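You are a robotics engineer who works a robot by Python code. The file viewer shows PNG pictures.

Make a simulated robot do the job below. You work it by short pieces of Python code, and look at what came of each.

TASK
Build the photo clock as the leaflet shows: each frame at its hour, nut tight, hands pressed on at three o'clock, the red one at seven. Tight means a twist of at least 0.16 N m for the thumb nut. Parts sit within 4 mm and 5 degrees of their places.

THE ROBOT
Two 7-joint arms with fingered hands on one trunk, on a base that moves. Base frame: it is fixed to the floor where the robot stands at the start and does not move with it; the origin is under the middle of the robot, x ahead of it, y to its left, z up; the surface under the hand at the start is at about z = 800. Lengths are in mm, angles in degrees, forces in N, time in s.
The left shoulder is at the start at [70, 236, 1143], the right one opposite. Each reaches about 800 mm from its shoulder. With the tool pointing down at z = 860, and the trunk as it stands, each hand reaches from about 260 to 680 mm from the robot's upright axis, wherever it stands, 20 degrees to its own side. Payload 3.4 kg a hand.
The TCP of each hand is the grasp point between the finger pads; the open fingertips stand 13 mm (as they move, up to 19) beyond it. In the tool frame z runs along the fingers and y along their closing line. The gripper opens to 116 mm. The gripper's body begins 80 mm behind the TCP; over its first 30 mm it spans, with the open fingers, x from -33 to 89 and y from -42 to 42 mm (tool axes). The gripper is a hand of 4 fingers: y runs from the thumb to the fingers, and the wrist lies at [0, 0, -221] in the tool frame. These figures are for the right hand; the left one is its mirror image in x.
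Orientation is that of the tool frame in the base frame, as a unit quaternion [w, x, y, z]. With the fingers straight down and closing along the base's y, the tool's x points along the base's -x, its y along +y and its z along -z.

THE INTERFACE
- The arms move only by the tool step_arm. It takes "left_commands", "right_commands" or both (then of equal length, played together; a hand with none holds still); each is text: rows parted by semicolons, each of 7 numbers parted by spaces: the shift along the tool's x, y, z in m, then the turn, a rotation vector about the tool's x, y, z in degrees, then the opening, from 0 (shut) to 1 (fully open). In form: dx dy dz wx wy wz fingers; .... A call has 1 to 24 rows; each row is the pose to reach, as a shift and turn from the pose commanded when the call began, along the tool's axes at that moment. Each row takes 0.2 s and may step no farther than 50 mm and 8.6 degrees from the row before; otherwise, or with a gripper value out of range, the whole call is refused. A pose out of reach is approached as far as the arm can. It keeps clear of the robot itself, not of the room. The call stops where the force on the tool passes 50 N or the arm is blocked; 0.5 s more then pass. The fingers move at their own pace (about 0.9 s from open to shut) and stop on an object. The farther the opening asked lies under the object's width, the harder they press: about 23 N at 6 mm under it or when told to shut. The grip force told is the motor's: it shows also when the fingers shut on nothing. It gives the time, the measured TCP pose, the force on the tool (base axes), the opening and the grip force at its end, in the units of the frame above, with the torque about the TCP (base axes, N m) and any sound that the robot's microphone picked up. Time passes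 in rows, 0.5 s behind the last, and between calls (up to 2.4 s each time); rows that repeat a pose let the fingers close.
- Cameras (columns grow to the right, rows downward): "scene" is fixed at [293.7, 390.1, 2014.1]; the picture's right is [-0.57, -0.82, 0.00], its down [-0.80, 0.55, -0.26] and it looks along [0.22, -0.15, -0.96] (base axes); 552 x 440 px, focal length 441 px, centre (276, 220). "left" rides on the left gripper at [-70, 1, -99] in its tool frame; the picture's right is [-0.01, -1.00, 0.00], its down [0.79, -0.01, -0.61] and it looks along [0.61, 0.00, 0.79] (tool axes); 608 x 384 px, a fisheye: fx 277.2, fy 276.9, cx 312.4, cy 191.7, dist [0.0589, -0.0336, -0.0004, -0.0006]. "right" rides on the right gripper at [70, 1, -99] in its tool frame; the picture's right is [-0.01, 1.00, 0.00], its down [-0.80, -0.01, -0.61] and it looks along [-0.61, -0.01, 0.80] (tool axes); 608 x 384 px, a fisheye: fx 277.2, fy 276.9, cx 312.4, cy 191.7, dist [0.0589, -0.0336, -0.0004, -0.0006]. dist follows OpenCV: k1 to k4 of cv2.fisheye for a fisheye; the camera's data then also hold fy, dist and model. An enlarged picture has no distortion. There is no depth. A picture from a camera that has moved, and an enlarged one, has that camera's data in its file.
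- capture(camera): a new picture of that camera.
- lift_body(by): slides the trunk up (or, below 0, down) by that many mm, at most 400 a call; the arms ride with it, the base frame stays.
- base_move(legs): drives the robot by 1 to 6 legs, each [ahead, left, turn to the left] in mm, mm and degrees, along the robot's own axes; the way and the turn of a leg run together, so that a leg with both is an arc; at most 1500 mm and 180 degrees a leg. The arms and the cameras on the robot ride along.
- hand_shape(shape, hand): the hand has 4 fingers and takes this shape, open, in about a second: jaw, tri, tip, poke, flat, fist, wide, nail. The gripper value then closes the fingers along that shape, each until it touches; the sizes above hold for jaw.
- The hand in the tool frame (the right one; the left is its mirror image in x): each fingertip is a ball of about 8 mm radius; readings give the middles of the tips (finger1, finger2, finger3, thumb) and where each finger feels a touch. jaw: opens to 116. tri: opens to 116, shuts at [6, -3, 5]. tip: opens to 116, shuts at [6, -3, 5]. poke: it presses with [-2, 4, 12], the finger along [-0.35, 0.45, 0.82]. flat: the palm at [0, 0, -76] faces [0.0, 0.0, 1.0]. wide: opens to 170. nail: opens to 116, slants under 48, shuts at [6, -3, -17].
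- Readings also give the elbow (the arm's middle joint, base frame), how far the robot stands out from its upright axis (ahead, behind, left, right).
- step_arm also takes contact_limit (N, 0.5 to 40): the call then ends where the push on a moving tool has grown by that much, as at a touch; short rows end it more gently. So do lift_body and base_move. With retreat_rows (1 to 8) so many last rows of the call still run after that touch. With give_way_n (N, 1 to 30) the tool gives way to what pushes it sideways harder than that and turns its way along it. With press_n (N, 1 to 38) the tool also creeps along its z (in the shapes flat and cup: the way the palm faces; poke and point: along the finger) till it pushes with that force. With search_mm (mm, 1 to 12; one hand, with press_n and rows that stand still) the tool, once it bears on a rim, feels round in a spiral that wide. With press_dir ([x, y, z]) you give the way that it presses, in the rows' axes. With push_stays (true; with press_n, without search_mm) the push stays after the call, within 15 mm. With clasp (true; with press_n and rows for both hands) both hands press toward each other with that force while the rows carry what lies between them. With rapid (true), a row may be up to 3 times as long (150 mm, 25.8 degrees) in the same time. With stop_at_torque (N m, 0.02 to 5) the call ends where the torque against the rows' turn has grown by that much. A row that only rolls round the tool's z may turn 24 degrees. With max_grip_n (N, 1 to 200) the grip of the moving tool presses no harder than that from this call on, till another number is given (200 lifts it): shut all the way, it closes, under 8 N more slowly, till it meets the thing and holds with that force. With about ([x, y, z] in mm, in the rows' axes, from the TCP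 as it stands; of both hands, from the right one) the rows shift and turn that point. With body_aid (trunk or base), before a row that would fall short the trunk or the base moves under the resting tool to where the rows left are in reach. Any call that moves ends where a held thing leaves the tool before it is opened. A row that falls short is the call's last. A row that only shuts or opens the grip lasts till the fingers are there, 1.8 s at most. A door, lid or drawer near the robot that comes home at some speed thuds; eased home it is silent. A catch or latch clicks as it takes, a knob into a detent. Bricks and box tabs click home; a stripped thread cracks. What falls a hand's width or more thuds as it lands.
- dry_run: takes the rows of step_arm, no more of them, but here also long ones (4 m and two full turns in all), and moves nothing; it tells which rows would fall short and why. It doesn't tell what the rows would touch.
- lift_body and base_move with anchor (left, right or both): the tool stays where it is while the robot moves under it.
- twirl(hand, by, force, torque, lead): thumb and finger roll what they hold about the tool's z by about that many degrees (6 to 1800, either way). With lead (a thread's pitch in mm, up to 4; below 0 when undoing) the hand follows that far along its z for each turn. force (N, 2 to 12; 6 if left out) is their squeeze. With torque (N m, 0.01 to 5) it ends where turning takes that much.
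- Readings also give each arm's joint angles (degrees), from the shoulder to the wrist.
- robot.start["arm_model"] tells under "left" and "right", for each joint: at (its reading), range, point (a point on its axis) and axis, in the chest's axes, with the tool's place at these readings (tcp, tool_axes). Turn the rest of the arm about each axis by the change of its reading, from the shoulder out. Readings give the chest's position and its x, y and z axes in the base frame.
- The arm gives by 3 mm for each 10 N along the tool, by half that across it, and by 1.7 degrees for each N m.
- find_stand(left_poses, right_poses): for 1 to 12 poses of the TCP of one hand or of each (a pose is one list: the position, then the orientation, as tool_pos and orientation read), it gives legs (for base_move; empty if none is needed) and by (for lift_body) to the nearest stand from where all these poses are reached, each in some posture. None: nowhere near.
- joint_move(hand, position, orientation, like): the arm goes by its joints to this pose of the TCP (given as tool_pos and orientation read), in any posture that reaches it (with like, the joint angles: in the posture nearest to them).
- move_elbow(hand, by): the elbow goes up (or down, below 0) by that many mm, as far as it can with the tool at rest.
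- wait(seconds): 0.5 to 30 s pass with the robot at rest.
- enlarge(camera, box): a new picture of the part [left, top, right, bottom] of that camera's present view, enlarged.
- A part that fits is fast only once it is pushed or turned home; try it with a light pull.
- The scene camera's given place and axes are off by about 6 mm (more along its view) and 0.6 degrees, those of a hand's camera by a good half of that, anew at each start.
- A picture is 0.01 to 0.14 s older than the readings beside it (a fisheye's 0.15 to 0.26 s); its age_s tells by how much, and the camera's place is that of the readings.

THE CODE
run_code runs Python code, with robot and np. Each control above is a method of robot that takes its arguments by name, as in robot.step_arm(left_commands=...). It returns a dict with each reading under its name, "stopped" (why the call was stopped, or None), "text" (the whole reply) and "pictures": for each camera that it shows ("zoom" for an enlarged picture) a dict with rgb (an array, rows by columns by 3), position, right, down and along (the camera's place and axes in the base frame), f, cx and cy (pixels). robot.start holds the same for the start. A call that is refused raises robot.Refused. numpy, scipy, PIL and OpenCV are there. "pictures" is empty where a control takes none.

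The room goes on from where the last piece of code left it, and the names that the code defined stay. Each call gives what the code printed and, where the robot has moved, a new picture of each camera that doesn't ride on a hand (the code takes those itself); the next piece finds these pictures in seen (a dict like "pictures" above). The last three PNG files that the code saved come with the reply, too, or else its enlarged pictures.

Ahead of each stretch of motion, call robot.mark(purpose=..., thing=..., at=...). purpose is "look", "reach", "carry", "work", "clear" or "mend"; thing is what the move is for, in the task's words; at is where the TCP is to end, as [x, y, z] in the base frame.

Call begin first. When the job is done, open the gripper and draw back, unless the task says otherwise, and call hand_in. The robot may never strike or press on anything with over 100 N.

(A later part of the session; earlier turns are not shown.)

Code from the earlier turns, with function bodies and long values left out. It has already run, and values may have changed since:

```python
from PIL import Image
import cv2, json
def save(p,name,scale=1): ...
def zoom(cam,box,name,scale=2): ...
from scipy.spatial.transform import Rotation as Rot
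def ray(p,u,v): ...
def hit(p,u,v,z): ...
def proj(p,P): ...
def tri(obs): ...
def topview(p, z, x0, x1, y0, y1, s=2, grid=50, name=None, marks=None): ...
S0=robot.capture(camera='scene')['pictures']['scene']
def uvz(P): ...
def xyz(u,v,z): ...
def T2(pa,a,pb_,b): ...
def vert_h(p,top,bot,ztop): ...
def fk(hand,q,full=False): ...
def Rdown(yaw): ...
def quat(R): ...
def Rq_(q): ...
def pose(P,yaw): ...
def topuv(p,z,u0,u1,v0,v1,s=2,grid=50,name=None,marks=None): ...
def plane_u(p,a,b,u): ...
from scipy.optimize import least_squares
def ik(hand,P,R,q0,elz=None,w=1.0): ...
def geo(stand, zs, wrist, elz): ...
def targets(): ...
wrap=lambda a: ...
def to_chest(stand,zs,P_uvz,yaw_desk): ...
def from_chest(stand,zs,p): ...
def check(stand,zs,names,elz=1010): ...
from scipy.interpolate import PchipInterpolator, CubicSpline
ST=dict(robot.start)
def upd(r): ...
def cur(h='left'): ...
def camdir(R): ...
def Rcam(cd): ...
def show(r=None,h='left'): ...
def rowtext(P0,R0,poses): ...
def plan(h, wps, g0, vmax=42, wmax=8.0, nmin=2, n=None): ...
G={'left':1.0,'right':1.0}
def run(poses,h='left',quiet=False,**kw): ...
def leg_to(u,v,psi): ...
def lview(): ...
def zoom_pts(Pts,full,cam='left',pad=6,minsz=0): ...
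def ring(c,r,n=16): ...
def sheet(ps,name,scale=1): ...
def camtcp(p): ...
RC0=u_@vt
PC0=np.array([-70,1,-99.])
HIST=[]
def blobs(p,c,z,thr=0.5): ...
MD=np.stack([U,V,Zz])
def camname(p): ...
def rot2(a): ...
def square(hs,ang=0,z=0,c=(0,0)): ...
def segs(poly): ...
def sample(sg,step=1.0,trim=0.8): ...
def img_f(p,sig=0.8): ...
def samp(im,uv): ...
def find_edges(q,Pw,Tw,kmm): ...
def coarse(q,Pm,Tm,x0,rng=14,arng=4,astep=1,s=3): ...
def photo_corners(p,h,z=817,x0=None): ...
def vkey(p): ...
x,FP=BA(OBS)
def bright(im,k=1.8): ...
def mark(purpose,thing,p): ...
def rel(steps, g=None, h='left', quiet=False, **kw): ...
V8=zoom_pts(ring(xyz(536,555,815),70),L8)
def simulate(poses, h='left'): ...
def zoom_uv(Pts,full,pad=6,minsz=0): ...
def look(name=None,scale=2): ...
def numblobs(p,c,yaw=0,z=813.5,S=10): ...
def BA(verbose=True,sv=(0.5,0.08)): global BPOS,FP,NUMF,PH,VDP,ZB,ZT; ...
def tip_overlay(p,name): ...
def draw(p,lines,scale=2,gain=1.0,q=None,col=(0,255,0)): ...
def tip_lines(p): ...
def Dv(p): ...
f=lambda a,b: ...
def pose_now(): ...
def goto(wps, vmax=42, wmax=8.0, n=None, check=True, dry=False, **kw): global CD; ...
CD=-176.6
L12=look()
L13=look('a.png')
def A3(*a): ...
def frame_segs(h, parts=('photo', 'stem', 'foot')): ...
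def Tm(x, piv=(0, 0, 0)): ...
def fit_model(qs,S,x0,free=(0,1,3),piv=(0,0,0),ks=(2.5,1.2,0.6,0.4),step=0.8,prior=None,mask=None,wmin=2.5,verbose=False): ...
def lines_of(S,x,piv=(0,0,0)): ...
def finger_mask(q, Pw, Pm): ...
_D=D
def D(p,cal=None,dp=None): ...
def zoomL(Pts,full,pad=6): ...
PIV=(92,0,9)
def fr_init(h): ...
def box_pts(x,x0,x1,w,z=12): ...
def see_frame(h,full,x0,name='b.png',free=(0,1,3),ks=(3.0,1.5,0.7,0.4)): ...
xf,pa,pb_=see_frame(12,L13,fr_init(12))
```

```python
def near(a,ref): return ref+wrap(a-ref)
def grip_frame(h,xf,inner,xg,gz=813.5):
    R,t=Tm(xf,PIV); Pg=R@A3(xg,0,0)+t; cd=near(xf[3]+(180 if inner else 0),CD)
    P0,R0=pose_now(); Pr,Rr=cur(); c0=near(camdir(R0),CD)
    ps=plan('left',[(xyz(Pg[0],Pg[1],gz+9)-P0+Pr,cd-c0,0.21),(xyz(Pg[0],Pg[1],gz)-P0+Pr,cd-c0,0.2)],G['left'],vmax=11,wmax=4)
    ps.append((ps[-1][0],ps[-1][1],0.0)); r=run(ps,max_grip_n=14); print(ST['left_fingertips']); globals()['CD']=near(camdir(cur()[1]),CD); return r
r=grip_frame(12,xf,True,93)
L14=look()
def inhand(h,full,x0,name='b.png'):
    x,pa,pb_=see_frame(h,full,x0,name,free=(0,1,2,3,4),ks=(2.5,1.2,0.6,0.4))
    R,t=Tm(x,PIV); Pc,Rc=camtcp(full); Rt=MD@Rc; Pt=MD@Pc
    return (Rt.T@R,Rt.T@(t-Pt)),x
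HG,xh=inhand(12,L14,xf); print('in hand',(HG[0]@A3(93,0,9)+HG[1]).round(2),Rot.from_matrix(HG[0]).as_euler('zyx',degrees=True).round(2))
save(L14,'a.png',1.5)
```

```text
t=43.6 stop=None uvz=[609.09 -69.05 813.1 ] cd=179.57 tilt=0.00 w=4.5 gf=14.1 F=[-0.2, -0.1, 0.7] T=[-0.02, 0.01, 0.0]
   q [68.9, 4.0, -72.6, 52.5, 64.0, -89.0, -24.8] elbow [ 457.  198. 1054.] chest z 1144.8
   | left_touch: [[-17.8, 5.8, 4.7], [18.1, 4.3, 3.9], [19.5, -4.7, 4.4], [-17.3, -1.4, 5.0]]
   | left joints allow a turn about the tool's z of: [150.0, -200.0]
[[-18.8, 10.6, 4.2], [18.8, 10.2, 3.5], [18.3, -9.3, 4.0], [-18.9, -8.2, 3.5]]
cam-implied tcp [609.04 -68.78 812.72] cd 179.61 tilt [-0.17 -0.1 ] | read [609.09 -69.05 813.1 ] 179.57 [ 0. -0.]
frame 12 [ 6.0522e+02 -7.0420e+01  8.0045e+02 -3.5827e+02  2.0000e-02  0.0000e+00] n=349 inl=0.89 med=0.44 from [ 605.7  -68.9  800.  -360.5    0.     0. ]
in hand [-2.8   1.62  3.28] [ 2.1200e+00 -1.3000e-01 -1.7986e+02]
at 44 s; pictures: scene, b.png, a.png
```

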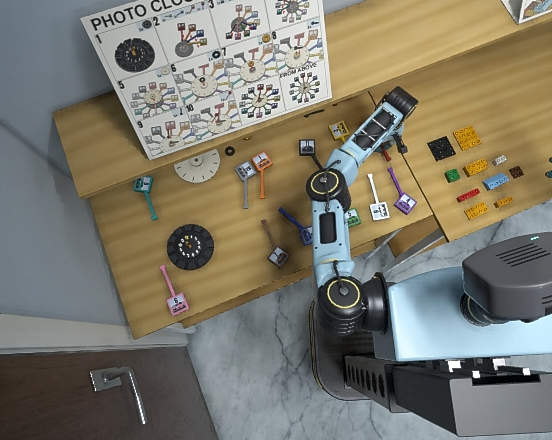

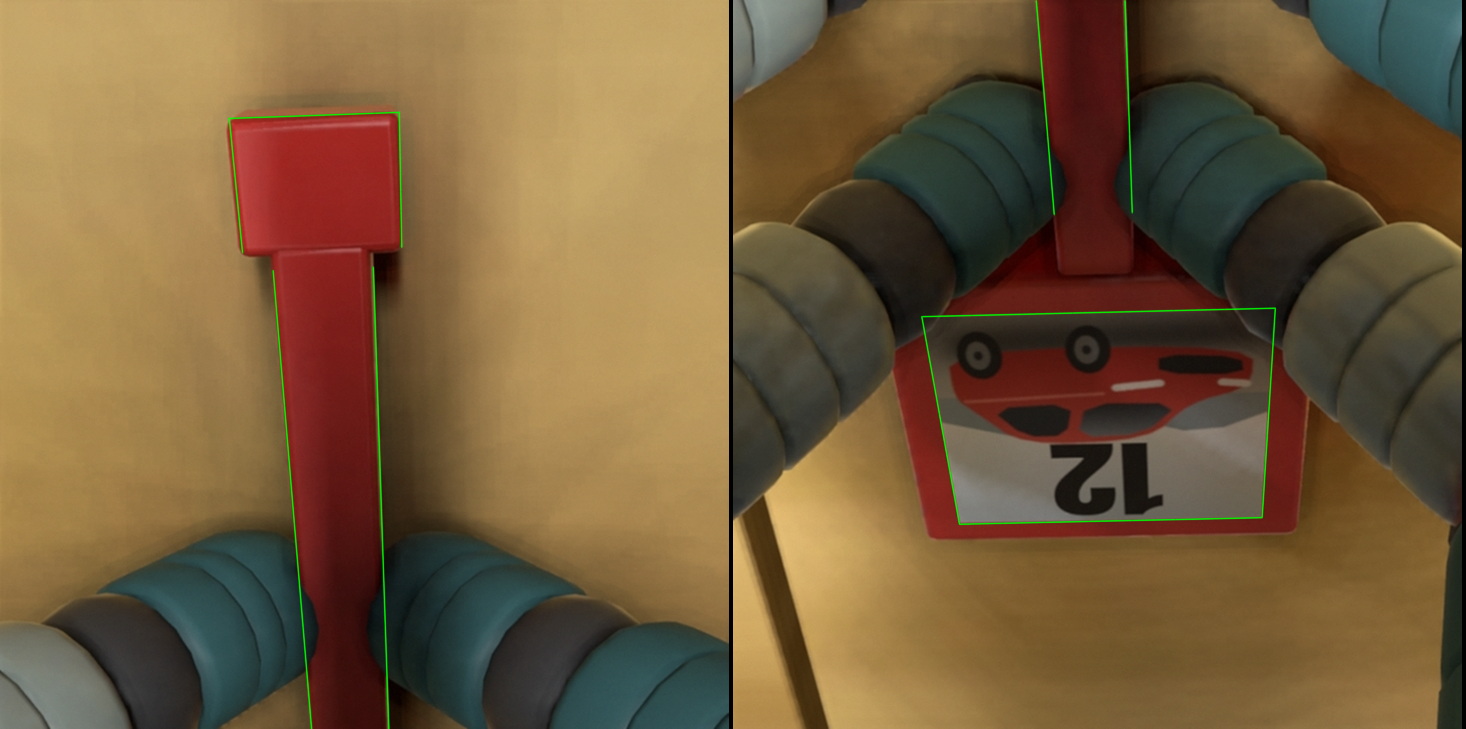

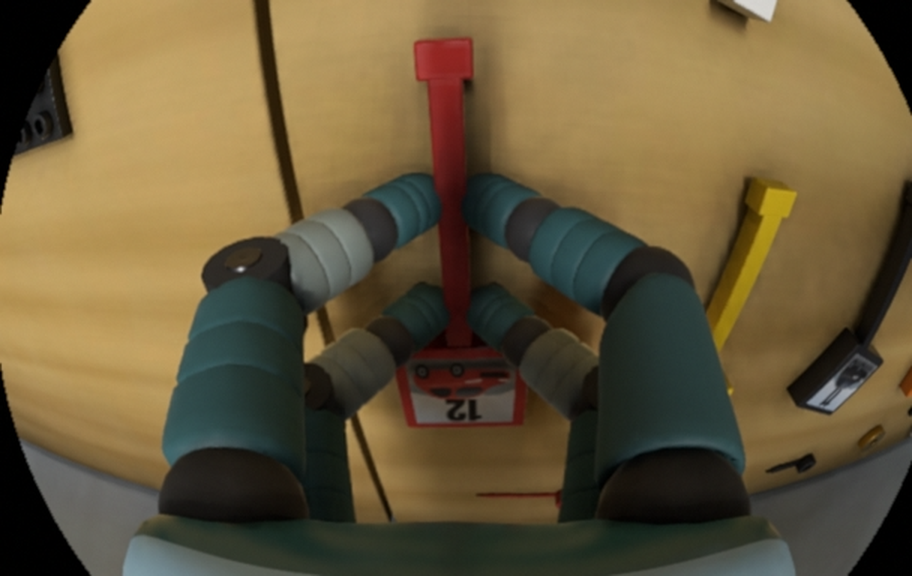

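```python
np.set_printoptions(suppress=True,linewidth=200)
dR=np.array([Rot.from_matrix(h[2].T@h[4]).as_rotvec(degrees=True) for h in HIST]); print('rot',dR.mean(0).round(3),dR.std(0).round(3))
Rfix=Rot.from_rotvec(dR.mean(0),degrees=True).as_matrix()
cams=[(h[3]+h[4]@PC0,h[4]@RC0) for h in HIST]; RC0=Rfix@RC0
dP=np.array([(Rc@RC0.T).T@(C-h[1]) for (C,Rc),h in zip(cams,HIST)]); print('cam in tool',dP.mean(0).round(2),dP.std(0).round(2)); PC0=dP.mean(0)
HG,xh=inhand(12,L14,xh,None); print('in hand',(HG[0]@A3(93,0,9)+HG[1]).round(2),Rot.from_matrix(HG[0]).as_euler('zyx',degrees=True).round(2))
# from here on: all poses in the desk frame, commanded pose tracked
def meas(p=None):
    P,R=cur(); 
    if p is not None:
        Pc,Rc=camtcp(p); P=0.7*Pc+0.3*P; R=Rot.from_matrix([Rc,R]).mean([0.6,0.4]).as_matrix()
    return MD@P,MD@R
def Rd(cd): return Rdown(cd+180)
def cdof(R): return np.degrees(np.arctan2(-R[1,0],-R[0,0]))
CP,CR=meas(L14)
def sync(p=None,k=1.0,kr=None):
    global CP,CR
    P,R=meas(p); kr=k if kr is None else kr
    CP=CP+k*(P-CP); CR=Rot.from_rotvec(kr*Rot.from_matrix(R@CR.T).as_rotvec()).as_matrix()@CR
def send(ps,quiet=False,**kw):
    global CP,CR,CD
    nch=int(np.ceil(len(ps)/24)); sz=int(np.ceil(len(ps)/nch))
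    for i in range(0,len(ps),sz):
        ch=ps[i:i+sz]; r=upd(robot.step_arm(left_commands=rowtext(CP,CR,ch),**kw)); G['left']=ch[-1][2]
        for P,R,g in ch: CD=near(cdof(R),CD)
        if r['stopped']: CP=meas()[0]; CD=near(cdof(meas()[1]),CD); CR=ch[-1][1] if abs(wrap(cdof(ch[-1][1])-CD))<0.7 else meas()[1]; break
        CP,CR=np.array(ch[-1][0]),ch[-1][1]
        if kw.get('press_n'): CP=meas()[0] if kw.get('search_mm') else np.r_[CP[:2],meas()[0][2]]
    if not quiet: show(r); print('   cmd',CP.round(2),round(CD,2))
    return r
def path(wps,vmax=44,wmax=8.2,n=None,Rend=None,ease=True):
    # wps: (u,v,z,cd,g) with cd continuous from CD
    K=np.array([np.r_[CP,CD,G['left']]]+[np.array(w,float) for w in wps])
    seg=np.maximum(np.maximum(np.linalg.norm(np.diff(K[:,:3],axis=0),axis=1)/vmax,np.abs(np.diff(K[:,3]))/wmax),0.3)
    s=np.r_[0,np.cumsum(seg)]; f=PchipInterpolator(s,K); ss=np.linspace(0,s[-1],500); Q=f(ss)
    cost=np.maximum(np.linalg.norm(np.diff(Q[:,:3],axis=0),axis=1)/vmax,np.abs(np.diff(Q[:,3]))/wmax)+1e-6; c=np.r_[0,np.cumsum(cost)]
    if n is None and c[-1]>3 and ease: N=int(np.ceil(c[-1]+1.8)); w=np.ones(N); w[0]=0.5; w[-2]=0.55; w[-1]=0.15
    else:
        N=n or int(np.ceil(c[-1]+0.7)); w=np.ones(N)
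        if N>1 and ease: w[-1]=0.3
    Q=f(np.interp(np.cumsum(w)/w.sum()*c[-1],c,ss))
    t0=Rot.from_matrix(Rd(CD).T@CR).as_rotvec(); t1=np.zeros(3) if Rend is None else Rot.from_matrix(Rd(K[-1,3]).T@Rend).as_rotvec()
    return [(q[:3],Rd(q[3])@Rot.from_rotvec(t0+(t1-t0)*(i+1)/N).as_matrix(),float(np.clip(q[4],0,1))) for i,q in enumerate(Q)]
def forecast(ps): return simulate([(MD.T@P,MD.T@R,g) for P,R,g in ps])
def go(wps,check=True,vmax=44,wmax=8.2,n=None,Rend=None,extra=(),**kw):
    ps=path(wps,vmax,wmax,n,Rend); ps+=[(ps[-1][0],ps[-1][1],g) for g in extra]
    if check:
        c,qs=forecast(ps)
        if c<8 or np.abs(qs[:,6]).max()>169.5: raise RuntimeError('forecast says no')
    return send(ps,**kw)
def nudge(steps,**kw):
    return send([(CP+A3(*s[:3]),rot2(s[3])@CR,s[4] if len(s)>4 else G['left']) for s in steps],**kw)
def look(name=None,scale=1.5):
    p=lview(); p['cam']='left'; p['tcp'],p['Rt']=cur(); p['tips']=list(ST['left_fingertips']); Pc,Rc=camtcp(p); HIST.append((ST['t'],p['tcp'],p['Rt'],Pc,Rc))
    P,R=meas(p); print('look: tcp',P.round(2),'cd',round(cdof(R),2),'| off from commanded',(P-CP).round(2),Rot.from_matrix(R@CR.T).as_rotvec(degrees=True).round(2))
    if name: save(p,name,scale)
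    return p
BASE=np.array([534.94,557.09,-0.09])
def put_pose(h,HG,lift):
    Rf=rot2(BASE[2]-30*h); tf=A3(BASE[0],BASE[1],800+lift)
    yaw=cdof(Rf@HG[0].T); Rt=Rd(yaw); pv=A3(60,0,9); return Rf@pv+tf-Rt@(HG[0]@pv+HG[1]),yaw
Pp,cdp=put_pose(12,HG,14); cdp=near(cdp,CD); print(Pp,cdp,CD)
mark('carry','frame 12',Pp-[0,0,14])
r=go([(CP[0]-2,CP[1]+3,832,CD,0),(604,100,840,CD,0),(620,460,840,cdp,0),(*Pp,cdp,0)])
L15=look('a.png',2)
```

```text
rot [-0.107  0.029 -0.   ] [0.042 0.091 0.069]
cam in tool [-70.12   0.29 -98.53] [0.88 0.83 0.42]
frame 12 [ 605.22  -70.45  800.43 -358.28    0.03    0.  ] n=343 inl=0.89 med=0.44 from [ 605.2  -70.4  800.4 -358.3    0.     0. ]
in hand [-2.87  1.12  3.73] [   2.12   -0.15 -179.97]
[630.85307724 557.95481961 826.81470037] -182.2069247360561 -180.43407524678165
forecast: rows 17 shelf clearance 25 at [ 619.  445. 1061.] max v 606 q7 -90..-20 end q [ 47.  90. -65.  73.  96. -73. -90.] elbow [ 339.  541. 1136.] err 0.0
t=48.4 stop=None uvz=[631.96 559.42 825.2 ] cd=177.61 tilt=0.34 w=4.5 gf=13.6 F=[-0.4, 0.7, -0.8] T=[-0.03, -0.02, -0.01]
   q [45.8, 90.2, -63.8, 73.6, 95.4, -72.5, -89.7] elbow [ 338.  546. 1136.] chest z 1143.4
   | left_touch: [[-18.4, 6.0, 4.1], [18.1, 4.7, 3.5], [19.7, -4.6, 3.3], [-17.9, -2.4, 4.2]]
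   | left joints allow a turn about the tool's z of: [80.0, -260.0]
   cmd [630.85 557.95 826.81] -182.21
look: tcp [631.22 559.22 825.2 ] cd 177.61 | off from commanded [ 0.36  1.26 -1.61] [-0.03 -0.35 -0.18]
at 48 s; pictures: scene, a.png
```

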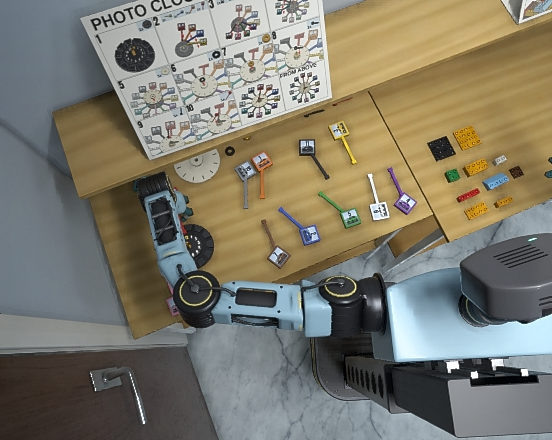

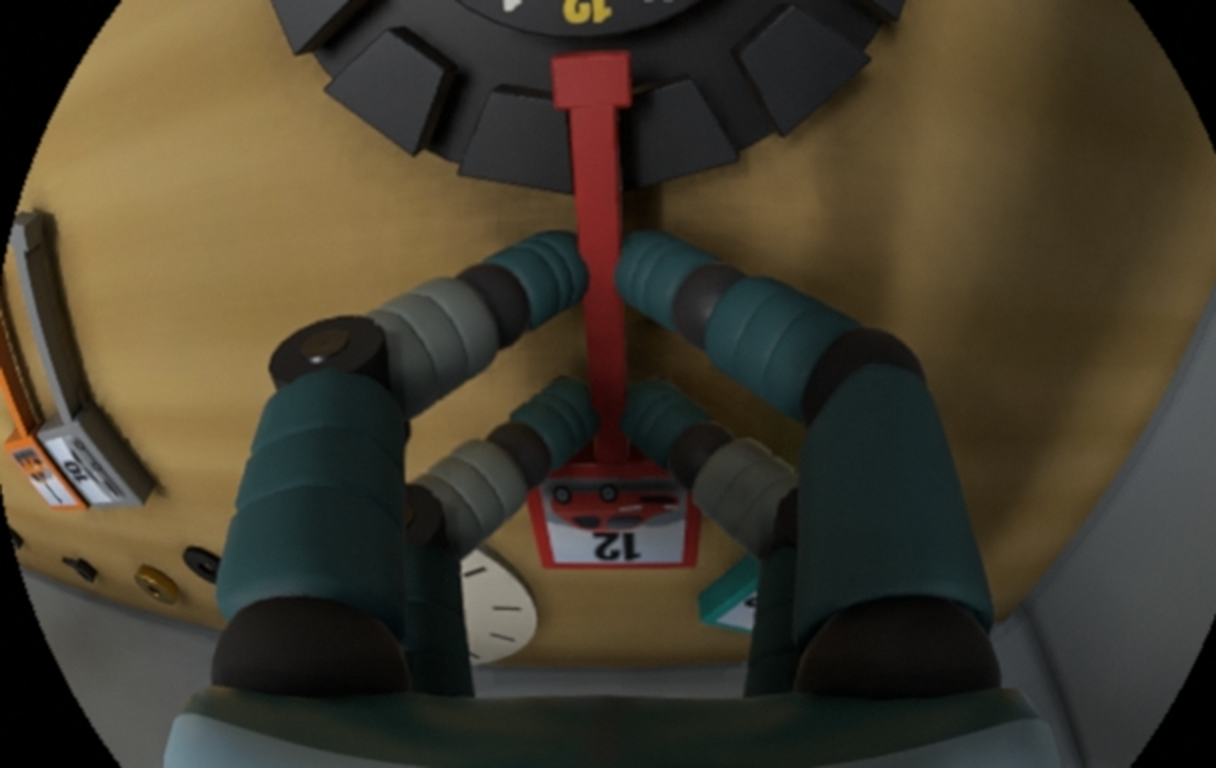

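```python
BW,BXI,BXO,BRD,BZ=4.75,45.3,63.9,33.5,13.7
def base_segs(hours=range(12),parts=('side','out','in','disc')):
    S=[]
    for h in hours:
        Ra,Rb_=rot2(-30*h),rot2(-30*h+30)
        a,b,c,d=Ra@A3(BXI,BW,BZ),Ra@A3(BXO,BW,BZ),Rb_@A3(BXO,-BW,BZ),Rb_@A3(BXI,-BW,BZ)
        if 'side' in parts: S+=[(a,b),(c,d)]
        if 'out' in parts: S+=[(b,c)]
        if 'in' in parts: S+=[(d,a)]
        if 'disc' in parts: S+=[(rot2(-30*h+k)@A3(BRD,0,BZ),rot2(-30*h+k+7.5)@A3(BRD,0,BZ)) for k in(0,7.5,15,22.5)]
    return S
xb=np.array([BASE[0],BASE[1],800,BASE[2],0,0])
Rh=rot2(BASE[2]); pz=zoomL([Rh@A3(a,b,14)+A3(BASE[0],BASE[1],800) for a in(24,70) for b in(-32,32)],L15)
S=base_segs()
sheet([draw(pz,lines_of(S,xb),1.6,2.2)],'a.png')
sheet([draw(V8,lines_of(S,xb),1.8,2.2,q=Dv(V8))],'b.png')
save({'rgb':bright(pz['rgb'],2.5)},'c.png',1.6)
```

```text
at 48 s; pictures: a.png, b.png, c.png
```

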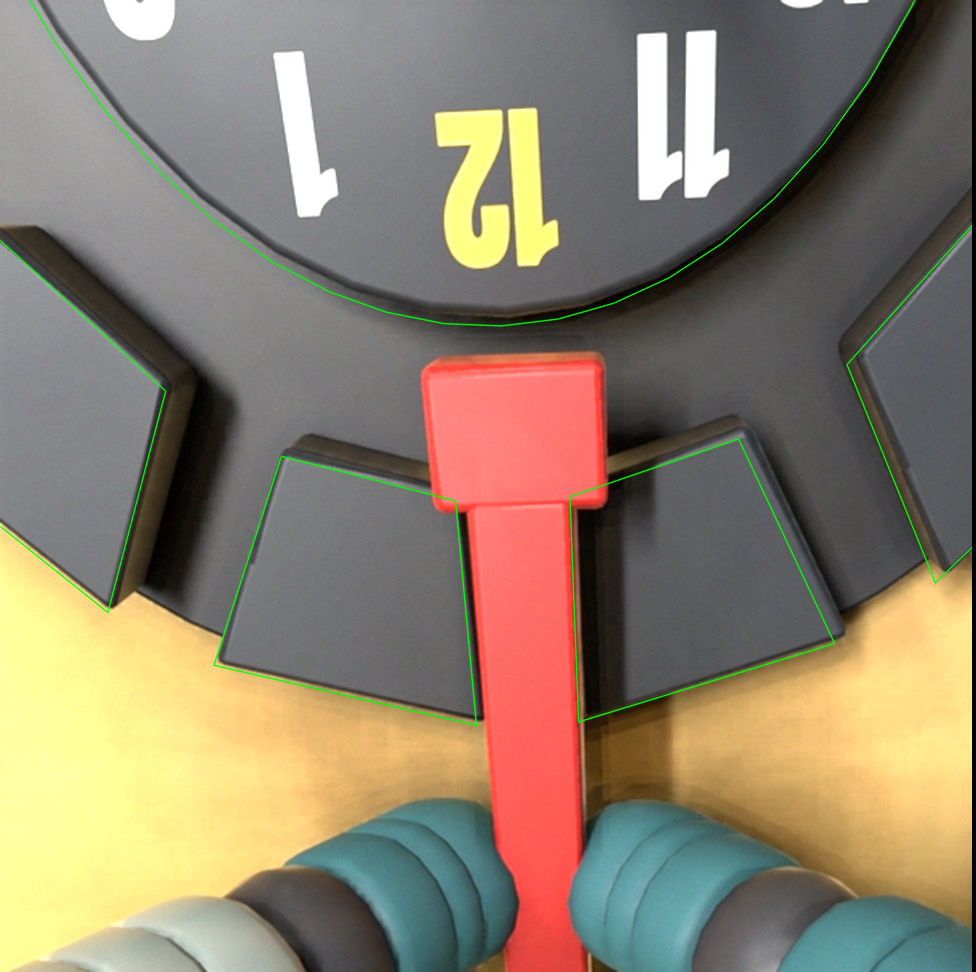

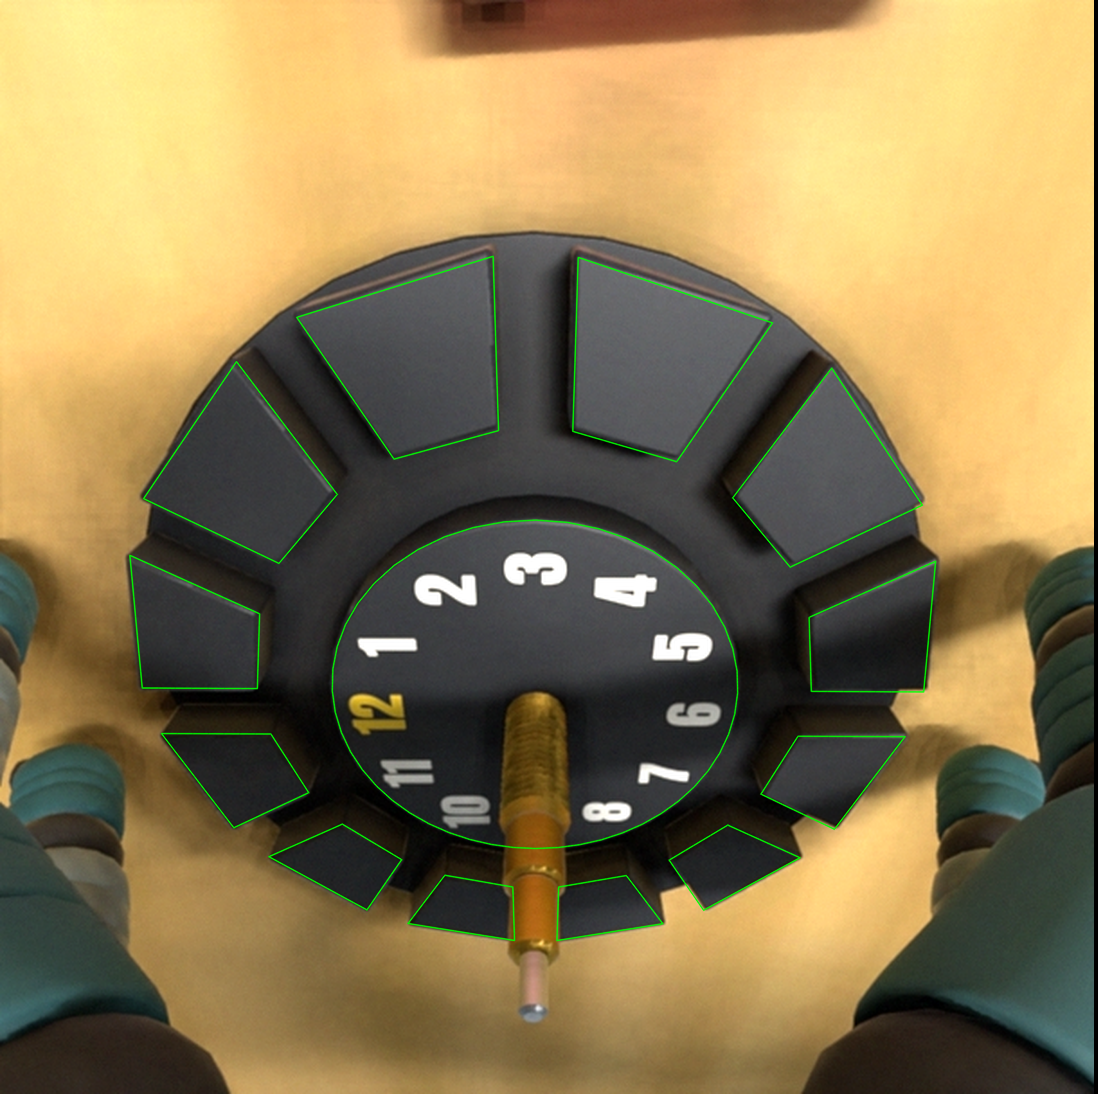

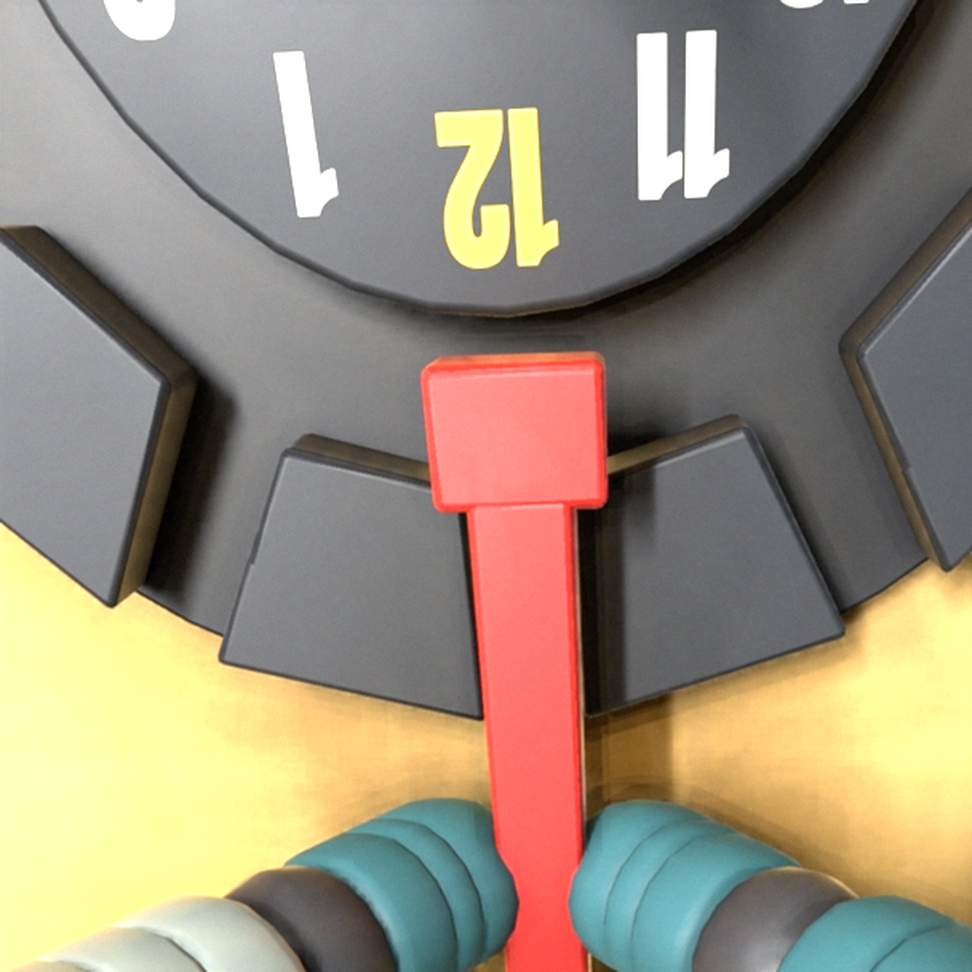

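```python
PLACED=[]
def frame_mask_fn(xfs):
    def m(q,Pw,Pm):
        ok=finger_mask(q,Pw,Pm); uv=proj(q,Pw)
        for x in xfs:
            R,t=Tm(x,PIV)
            for (a,b,w) in((34,44.5,7.2),(44,126,5.0)):
                hull=cv2.convexHull(proj(q,np.array([R@A3(i,j,k)+t for i in(a,b) for j in(-w,w) for k in(4,13)])).astype(np.float32))
                ok&=np.array([cv2.pointPolygonTest(hull,(float(u),float(v)),False)<0 for u,v in uv])
        # spindle
        C=q['position']; d=Pw-C; d/=np.linalg.norm(d,axis=1)[:,None]
        for z in np.arange(815,872,3):
            W=A3(BASE[0],BASE[1],z)-C; ok&=np.linalg.norm(W-(d@W)[:,None]*d,axis=1)>6
        return ok
    return m
def seat_x(h,B=None):
    B=BASE if B is None else B; a=B[2]-30*h; return np.array([B[0]+92*np.cos(np.radians(a)),B[1]+92*np.sin(np.radians(a)),800,a,0,0])
def x_from_hand(HG,full):
    Pc,Rc=camtcp(full); R=MD@Rc@HG[0]; t=MD@Rc@HG[1]+MD@Pc; p=R@A3(*PIV)+t; e=Rot.from_matrix(R).as_euler('ZYX',degrees=True)
    return np.array([p[0],p[1],p[2]-9,e[0],e[1],0])
def align(h,full,HG,name='b.png',inner=True):
    x0=x_from_hand(HG,full)
    xh,pa,pb_=see_frame(h,full,x0,None,free=(0,1,2,3,4),ks=(1.5,0.7,0.4))
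    Rh=rot2(BASE[2]-30*h); c=A3(BASE[0],BASE[1],800)
    pz=zoomL([Rh@A3(a,b,14)+c for a in((26,70) if inner else (10,72)) for b in(-36,36)],full)
    S=base_segs(); xb0=np.array([BASE[0],BASE[1],800,BASE[2],0,0]); bp=rot2(-30*h)@A3(50,0,0)
    xb0[:2]+=(rot2(BASE[2])@bp)[:2]
    xb,info=fit_model([D(pz)],S,xb0,(0,1,2,3),bp,ks=(2.0,1.0,0.6,0.45),mask=frame_mask_fn([xh]+[seat_x(k) for k in PLACED if k!=h]),wmin=1.5,prior=[4,4,1.5,1,1,1])
    Rb_,tb=Tm(xb,bp); Rf,tf=Tm(xh,PIV); Rs_=Rb_@rot2(-30*h)
    loc=lambda p:Rs_.T@(Rf@A3(*p)+tf-tb)-A3(*p)
    e1,e2,e3=loc((39,0,9)),loc((55,0,9)),loc((150,0,9)); dyaw=wrap(xh[3]-(xb[3]-30*h))
    print('base',tb.round(2),round(xb[3],2),info); print('frame in slot axes: foot',e1.round(2),'mid-slot',e2.round(2),'head',e3.round(2),'yaw',round(dyaw,2))
    Pt=MD@camtcp(full)[0]; piv=Rf@A3(52,0,9)+tf; tgt=Rs_@A3(52,0,9)+tb
    d=tgt-(Pt+rot2(-dyaw)@(piv-Pt)); d[2]=-e2[2]
    if name: sheet([draw(pz,lines_of(S,xb,bp)+lines_of(frame_segs(h),xh,PIV),1.6,2.0)],name)
    return d,-dyaw,e2
d,dy,e=align(12,L15,HG); print(d,dy)
```

```text
frame 12 [626.69 558.09 812.95  -0.44  -0.06   0.  ] n=338 inl=0.83 med=0.99 from [627.  558.1 812.4  -0.3  -0.5   0. ]
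base [534.3  557.55 801.28] 0.5 n=273 inl=0.79 med=0.68
frame in slot axes: foot [ 0.4   0.6  11.61] mid-slot [ 0.39  0.34 11.63] head [ 0.38 -1.21 11.73] yaw -0.93
[ -0.40817365   0.32904261 -11.6318145 ] 0.9321674148786769
at 48 s; pictures: b.png
```

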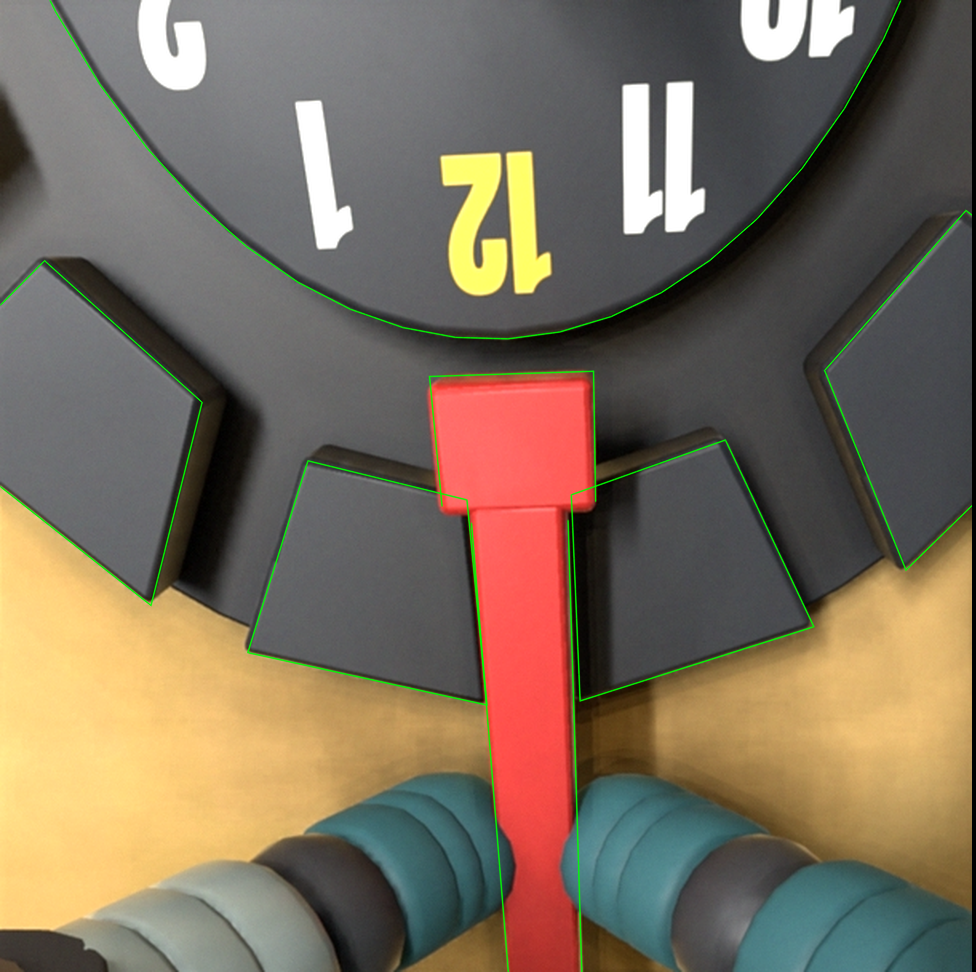

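```python
INNER=True
def frame_segs(h,parts=None):
    S=segs(square(19.05,30*h,14.3,(150,0)))
    S+=[(A3(45,s*4,12.4),A3(118,s*4,12.4)) for s in(1,-1)]
    S+=[(A3(35.2,s*6.3,12.4),A3(43.3,s*6.3,12.4)) for s in(1,-1)]
    if INNER:
        S+=[(A3(34.8,-5.8,4.7),A3(34.8,5.8,4.7))]*2+[(A3(43.7,s*4.2,12.5),A3(43.7,s*5.9,12.5)) for s in(1,-1)]*3
    else: S+=[(A3(34.9,-5.8,12.8),A3(34.9,5.8,12.8))]*2
    return S
def align(h,full,HG,name='b.png'):
    x0=x_from_hand(HG,full)
    xh,pa,pb_=see_frame(h,full,x0,None,free=(0,1,2,3,4),ks=(1.5,0.7,0.4))
    Rh=rot2(BASE[2]-30*h); c=A3(BASE[0],BASE[1],800)
    pz=zoomL([Rh@A3(a,b,14)+c for a in((26,70) if INNER else (10,72)) for b in(-40,40)],full)
    S=base_segs(); xb0=np.array([BASE[0],BASE[1],800,BASE[2],0,0]); bp=rot2(-30*h)@A3(50,0,0)
    xb0[:2]+=(rot2(BASE[2])@bp)[:2]
    xb,info=fit_model([D(pz)],S,xb0,(0,1,2,3),bp,ks=(2.0,1.0,0.6,0.45),mask=frame_mask_fn([xh]+[seat_x(k) for k in PLACED if k!=h]),wmin=1.5,prior=[4,4,0.7,0.06,1,1])
    Rb_,tb=Tm(xb,bp); Rf,tf=Tm(xh,PIV); Rs_=Rb_@rot2(-30*h)
    loc=lambda p:Rs_.T@(Rf@A3(*p)+tf-tb)-A3(*p)
    e1,e2,e3=loc((39,0,9)),loc((55,0,9)),loc((150,0,9)); dyaw=wrap(xh[3]-(xb[3]-30*h))
    print('base',tb.round(2),round(xb[3],2),info); print('frame in slot axes: foot',e1.round(2),'mid-slot',e2.round(2),'head',e3.round(2),'yaw',round(dyaw,2))
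    Pt=MD@camtcp(full)[0]; piv=Rf@A3(52,0,9)+tf; tgt=Rs_@A3(52,0,9)+tb
    d=tgt-(Pt+rot2(-dyaw)@(piv-Pt)); d[2]=-e2[2]
    if name: sheet([draw(pz,lines_of(S,xb,bp)+lines_of(frame_segs(h),xh,PIV),1.4,2.0),draw(pb_,lines_of(frame_segs(h),xh,PIV),1.0,1.3)],name)
    return d,-dyaw,e2
HG,xh=inhand(12,L15,x_from_hand(HG,L15),'a.png'); print('in hand',(HG[0]@A3(93,0,9)+HG[1]).round(2),Rot.from_matrix(HG[0]).as_euler('zyx',degrees=True).round(2))
d,dy,e=align(12,L15,HG); print(d,dy)
```

```text
frame 12 [627.24 558.04 812.47  -0.42  -0.15   0.  ] n=358 inl=0.77 med=0.88 from [627.  558.1 812.4  -0.3  -0.5   0. ]
in hand [-2.63  1.2   3.71] [   1.96    0.2  -179.95]
frame 12 [627.25 558.06 812.4   -0.43  -0.22   0.  ] n=361 inl=0.77 med=0.84 from [627.2 558.  812.5  -0.4  -0.1   0. ]
base [534.33 557.54 801.26] 0.48 n=308 inl=0.80 med=0.66
frame in slot axes: foot [ 0.93  0.59 10.94] mid-slot [ 0.93  0.34 11.  ] head [ 0.92 -1.16 11.36] yaw -0.91
[ -0.94412783   0.29654397 -11.00133696] 0.9069593794155253
at 48 s; pictures: a.png, b.png
```

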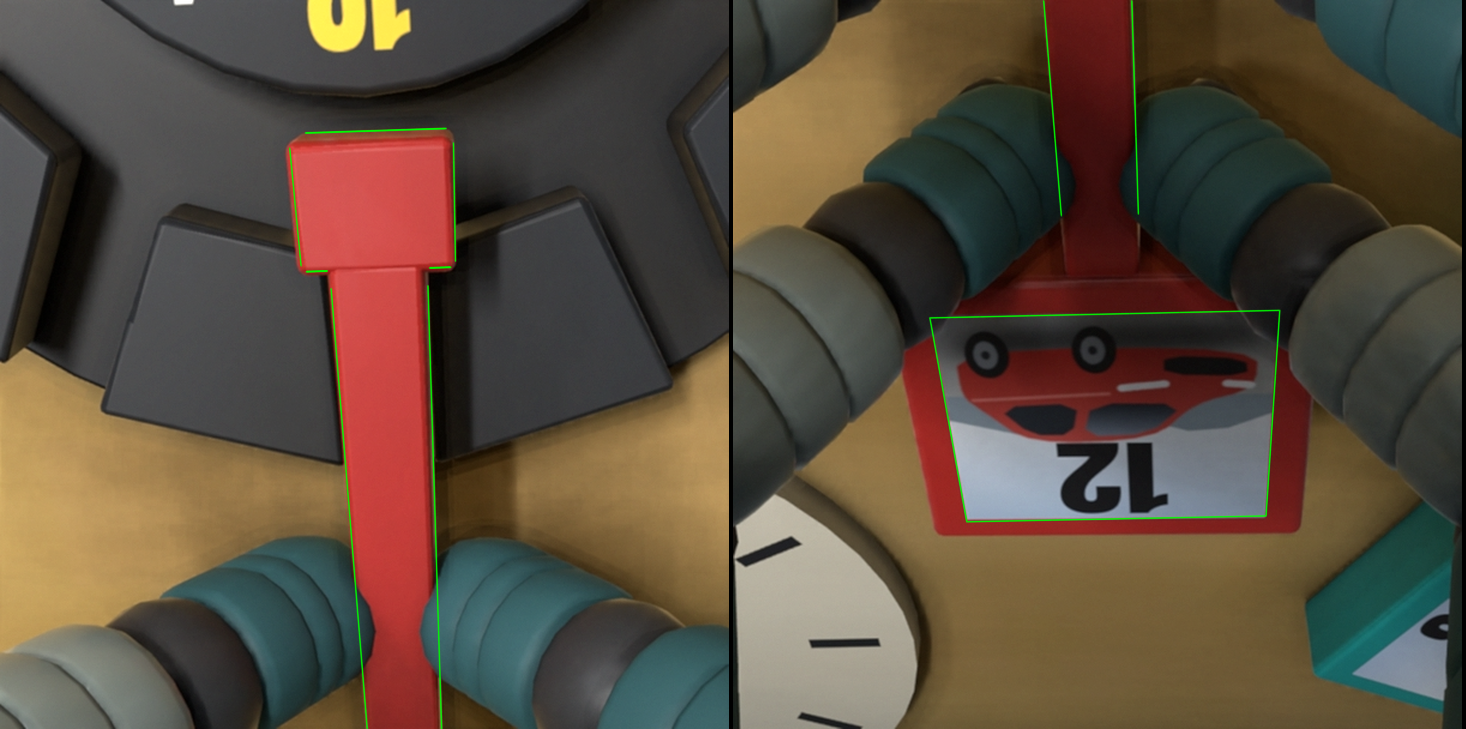

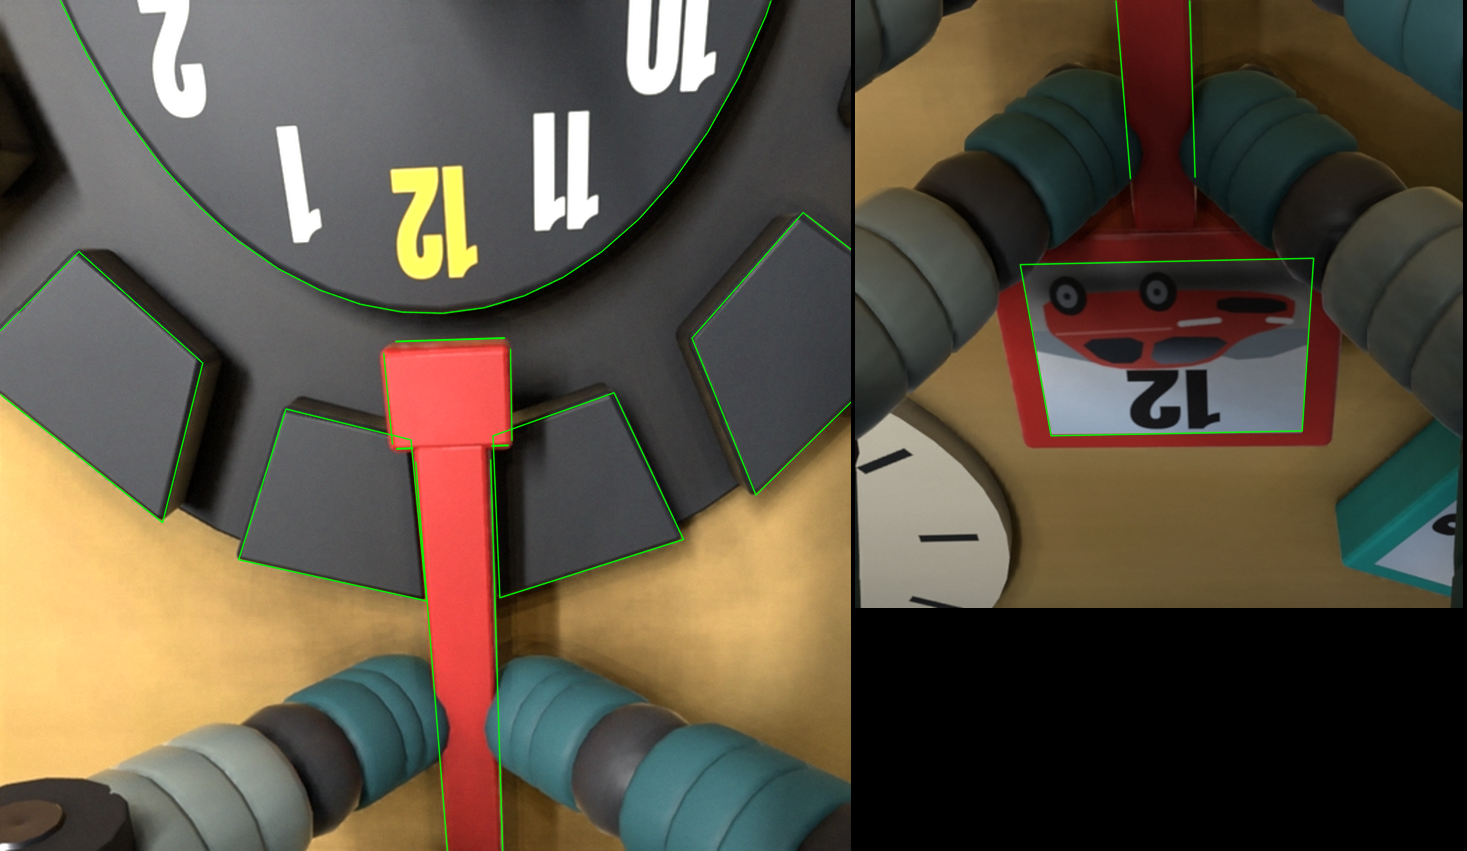

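```python
def lower(d,dy,extra=1.2,lim=3.0):
    H=-d[2]+extra; zs=[0.0]+list(np.linspace(1.5,H,int(np.ceil(H/3.2))))
    return nudge([(d[0],d[1],-z,dy) for z in zs],contact_limit=lim)
r=lower(d,0.8)
L16=look(); d2,dy2,e2=align(12,L16,HG)
```

```text
t=50.0 stop=None uvz=[630.68 559.16 814.7 ] cd=178.53 tilt=0.26 w=5.0 gf=13.9 F=[0.1, -0.5, 0.0] T=[0.02, 0.01, -0.03]
   q [44.9, 89.4, -64.4, 72.9, 95.6, -71.0, -88.9] elbow [ 339.  544. 1130.] chest z 1143.4
   | left_touch: [[-19.1, 5.1, 3.6], [18.6, 3.9, 3.7], [18.8, -3.9, 4.7], [-18.3, -3.4, 4.1]]
   | left joints allow a turn about the tool's z of: [80.0, -260.0]
   cmd [629.91 558.25 814.61] -181.41
look: tcp [630.94 558.08 813.95] cd 178.49 | off from commanded [ 1.03 -0.17 -0.66] [-0.11 -0.17 -0.1 ]
frame 12 [627.36 556.72 800.79   0.23  -0.14   0.  ] n=356 inl=0.85 med=0.54 from [627.4 556.5 800.9   0.4   0.1   0. ]
base [534.86 556.74 800.45] 0.35 n=334 inl=0.77 med=0.63
frame in slot axes: foot [ 0.5  -0.47  0.21] mid-slot [ 0.5  -0.5   0.25] head [ 0.5  -0.7   0.48] yaw -0.12
at 50 s; pictures: scene, b.png
```

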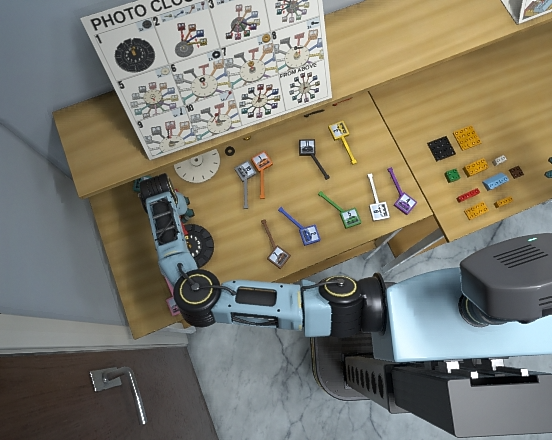

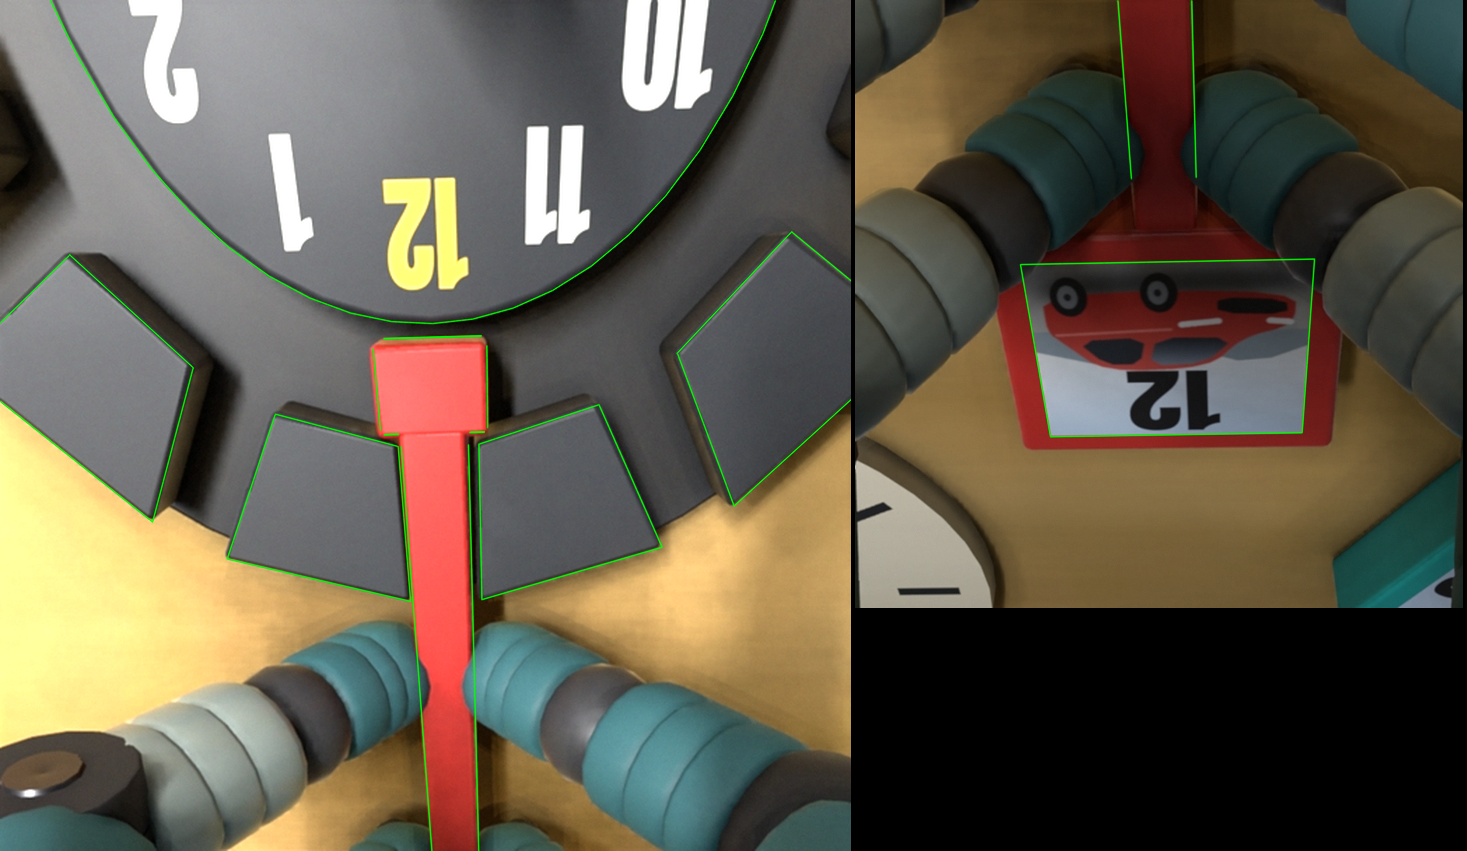

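```python
def release(h,dz=-1.2):
    r=nudge([(0,0,dz,0,0),(0,0,dz,0,0.17)],quiet=True); PLACED.append(h); return r
def hover_for(h,inner,x=None):
    x=fr_init(h) if x is None else x; R,t=Tm(x,PIV); P=R@A3(90,0,0)+t; return P[:2],x[3]+(180 if inner else 0)
release(12); show()
Ph,cdh=hover_for(1,True); cdh=near(cdh,CD); print(Ph,cdh)
mark('reach','frame 1',(*Ph,813.5))
r=go([(CP[0],CP[1],830,CD,0.2),(636,480,840,CD-4,0.24),(*Ph,832,cdh,0.24)])
L17=look('a.png'); xf,pa,pb_=see_frame(1,L17,fr_init(1))
def scene_check(name='c.png',s=3.0):
    c=A3(BASE[0],BASE[1],814); uv=proj(D(S0),c); p=robot.enlarge(camera='scene',box=[int(uv[0]-85),int(uv[1]-68),int(uv[0]+85),int(uv[1]+68)])['pictures']['zoom']
    L=[]; 
    for h in PLACED: L+=lines_of(frame_segs(h),seat_x(h),PIV)
    Image.fromarray(draw(p,L,2,1.3)).save(name); return p
scene_check();
```

```text
t=51.6 stop=None uvz=[631.67 558.34 813.  ] cd=178.64 tilt=0.26 w=18.0 gf=0.0 F=[0.1, -1.7, -0.2] T=[0.02, -0.02, 0.09]
   q [44.8, 89.4, -64.5, 72.8, 95.7, -70.8, -88.9] elbow [ 341.  544. 1130.] chest z 1143.4
[637.40511091 297.31830941] -201.84839045422237
forecast: rows 9 shelf clearance 22 at [ 636.  480. 1061.] max v 608 q7 -88..-67 end q [ 53.  69. -61.  97.  77. -86. -67.] elbow [ 404.  492. 1081.] err 0.0
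t=54.0 stop=None uvz=[636.47 298.48 832.3 ] cd=158.36 tilt=0.26 w=28.5 gf=0.1 F=[0.7, -0.6, 0.3] T=[0.01, 0.01, -0.02]
   q [57.7, 70.2, -66.2, 97.0, 78.4, -84.4, -66.3] elbow [ 407.  494. 1087.] chest z 1142.6
   | left joints allow a turn about the tool's z of: [100.0, -240.0]
   cmd [637.41 297.32 832.  ] -201.85
look: tcp [635.95 298.14 832.46] cd 158.36 | off from commanded [-1.45  0.82  0.46] [ 0.13 -0.16  0.21]
frame 1 [638.1  293.24 800.   -21.86   0.     0.  ] n=395 inl=0.89 med=0.77 from [639.3 296.6 800.  -21.8   0.    0. ]
at 54 s; pictures: scene, a.png, b.png, c.png
```

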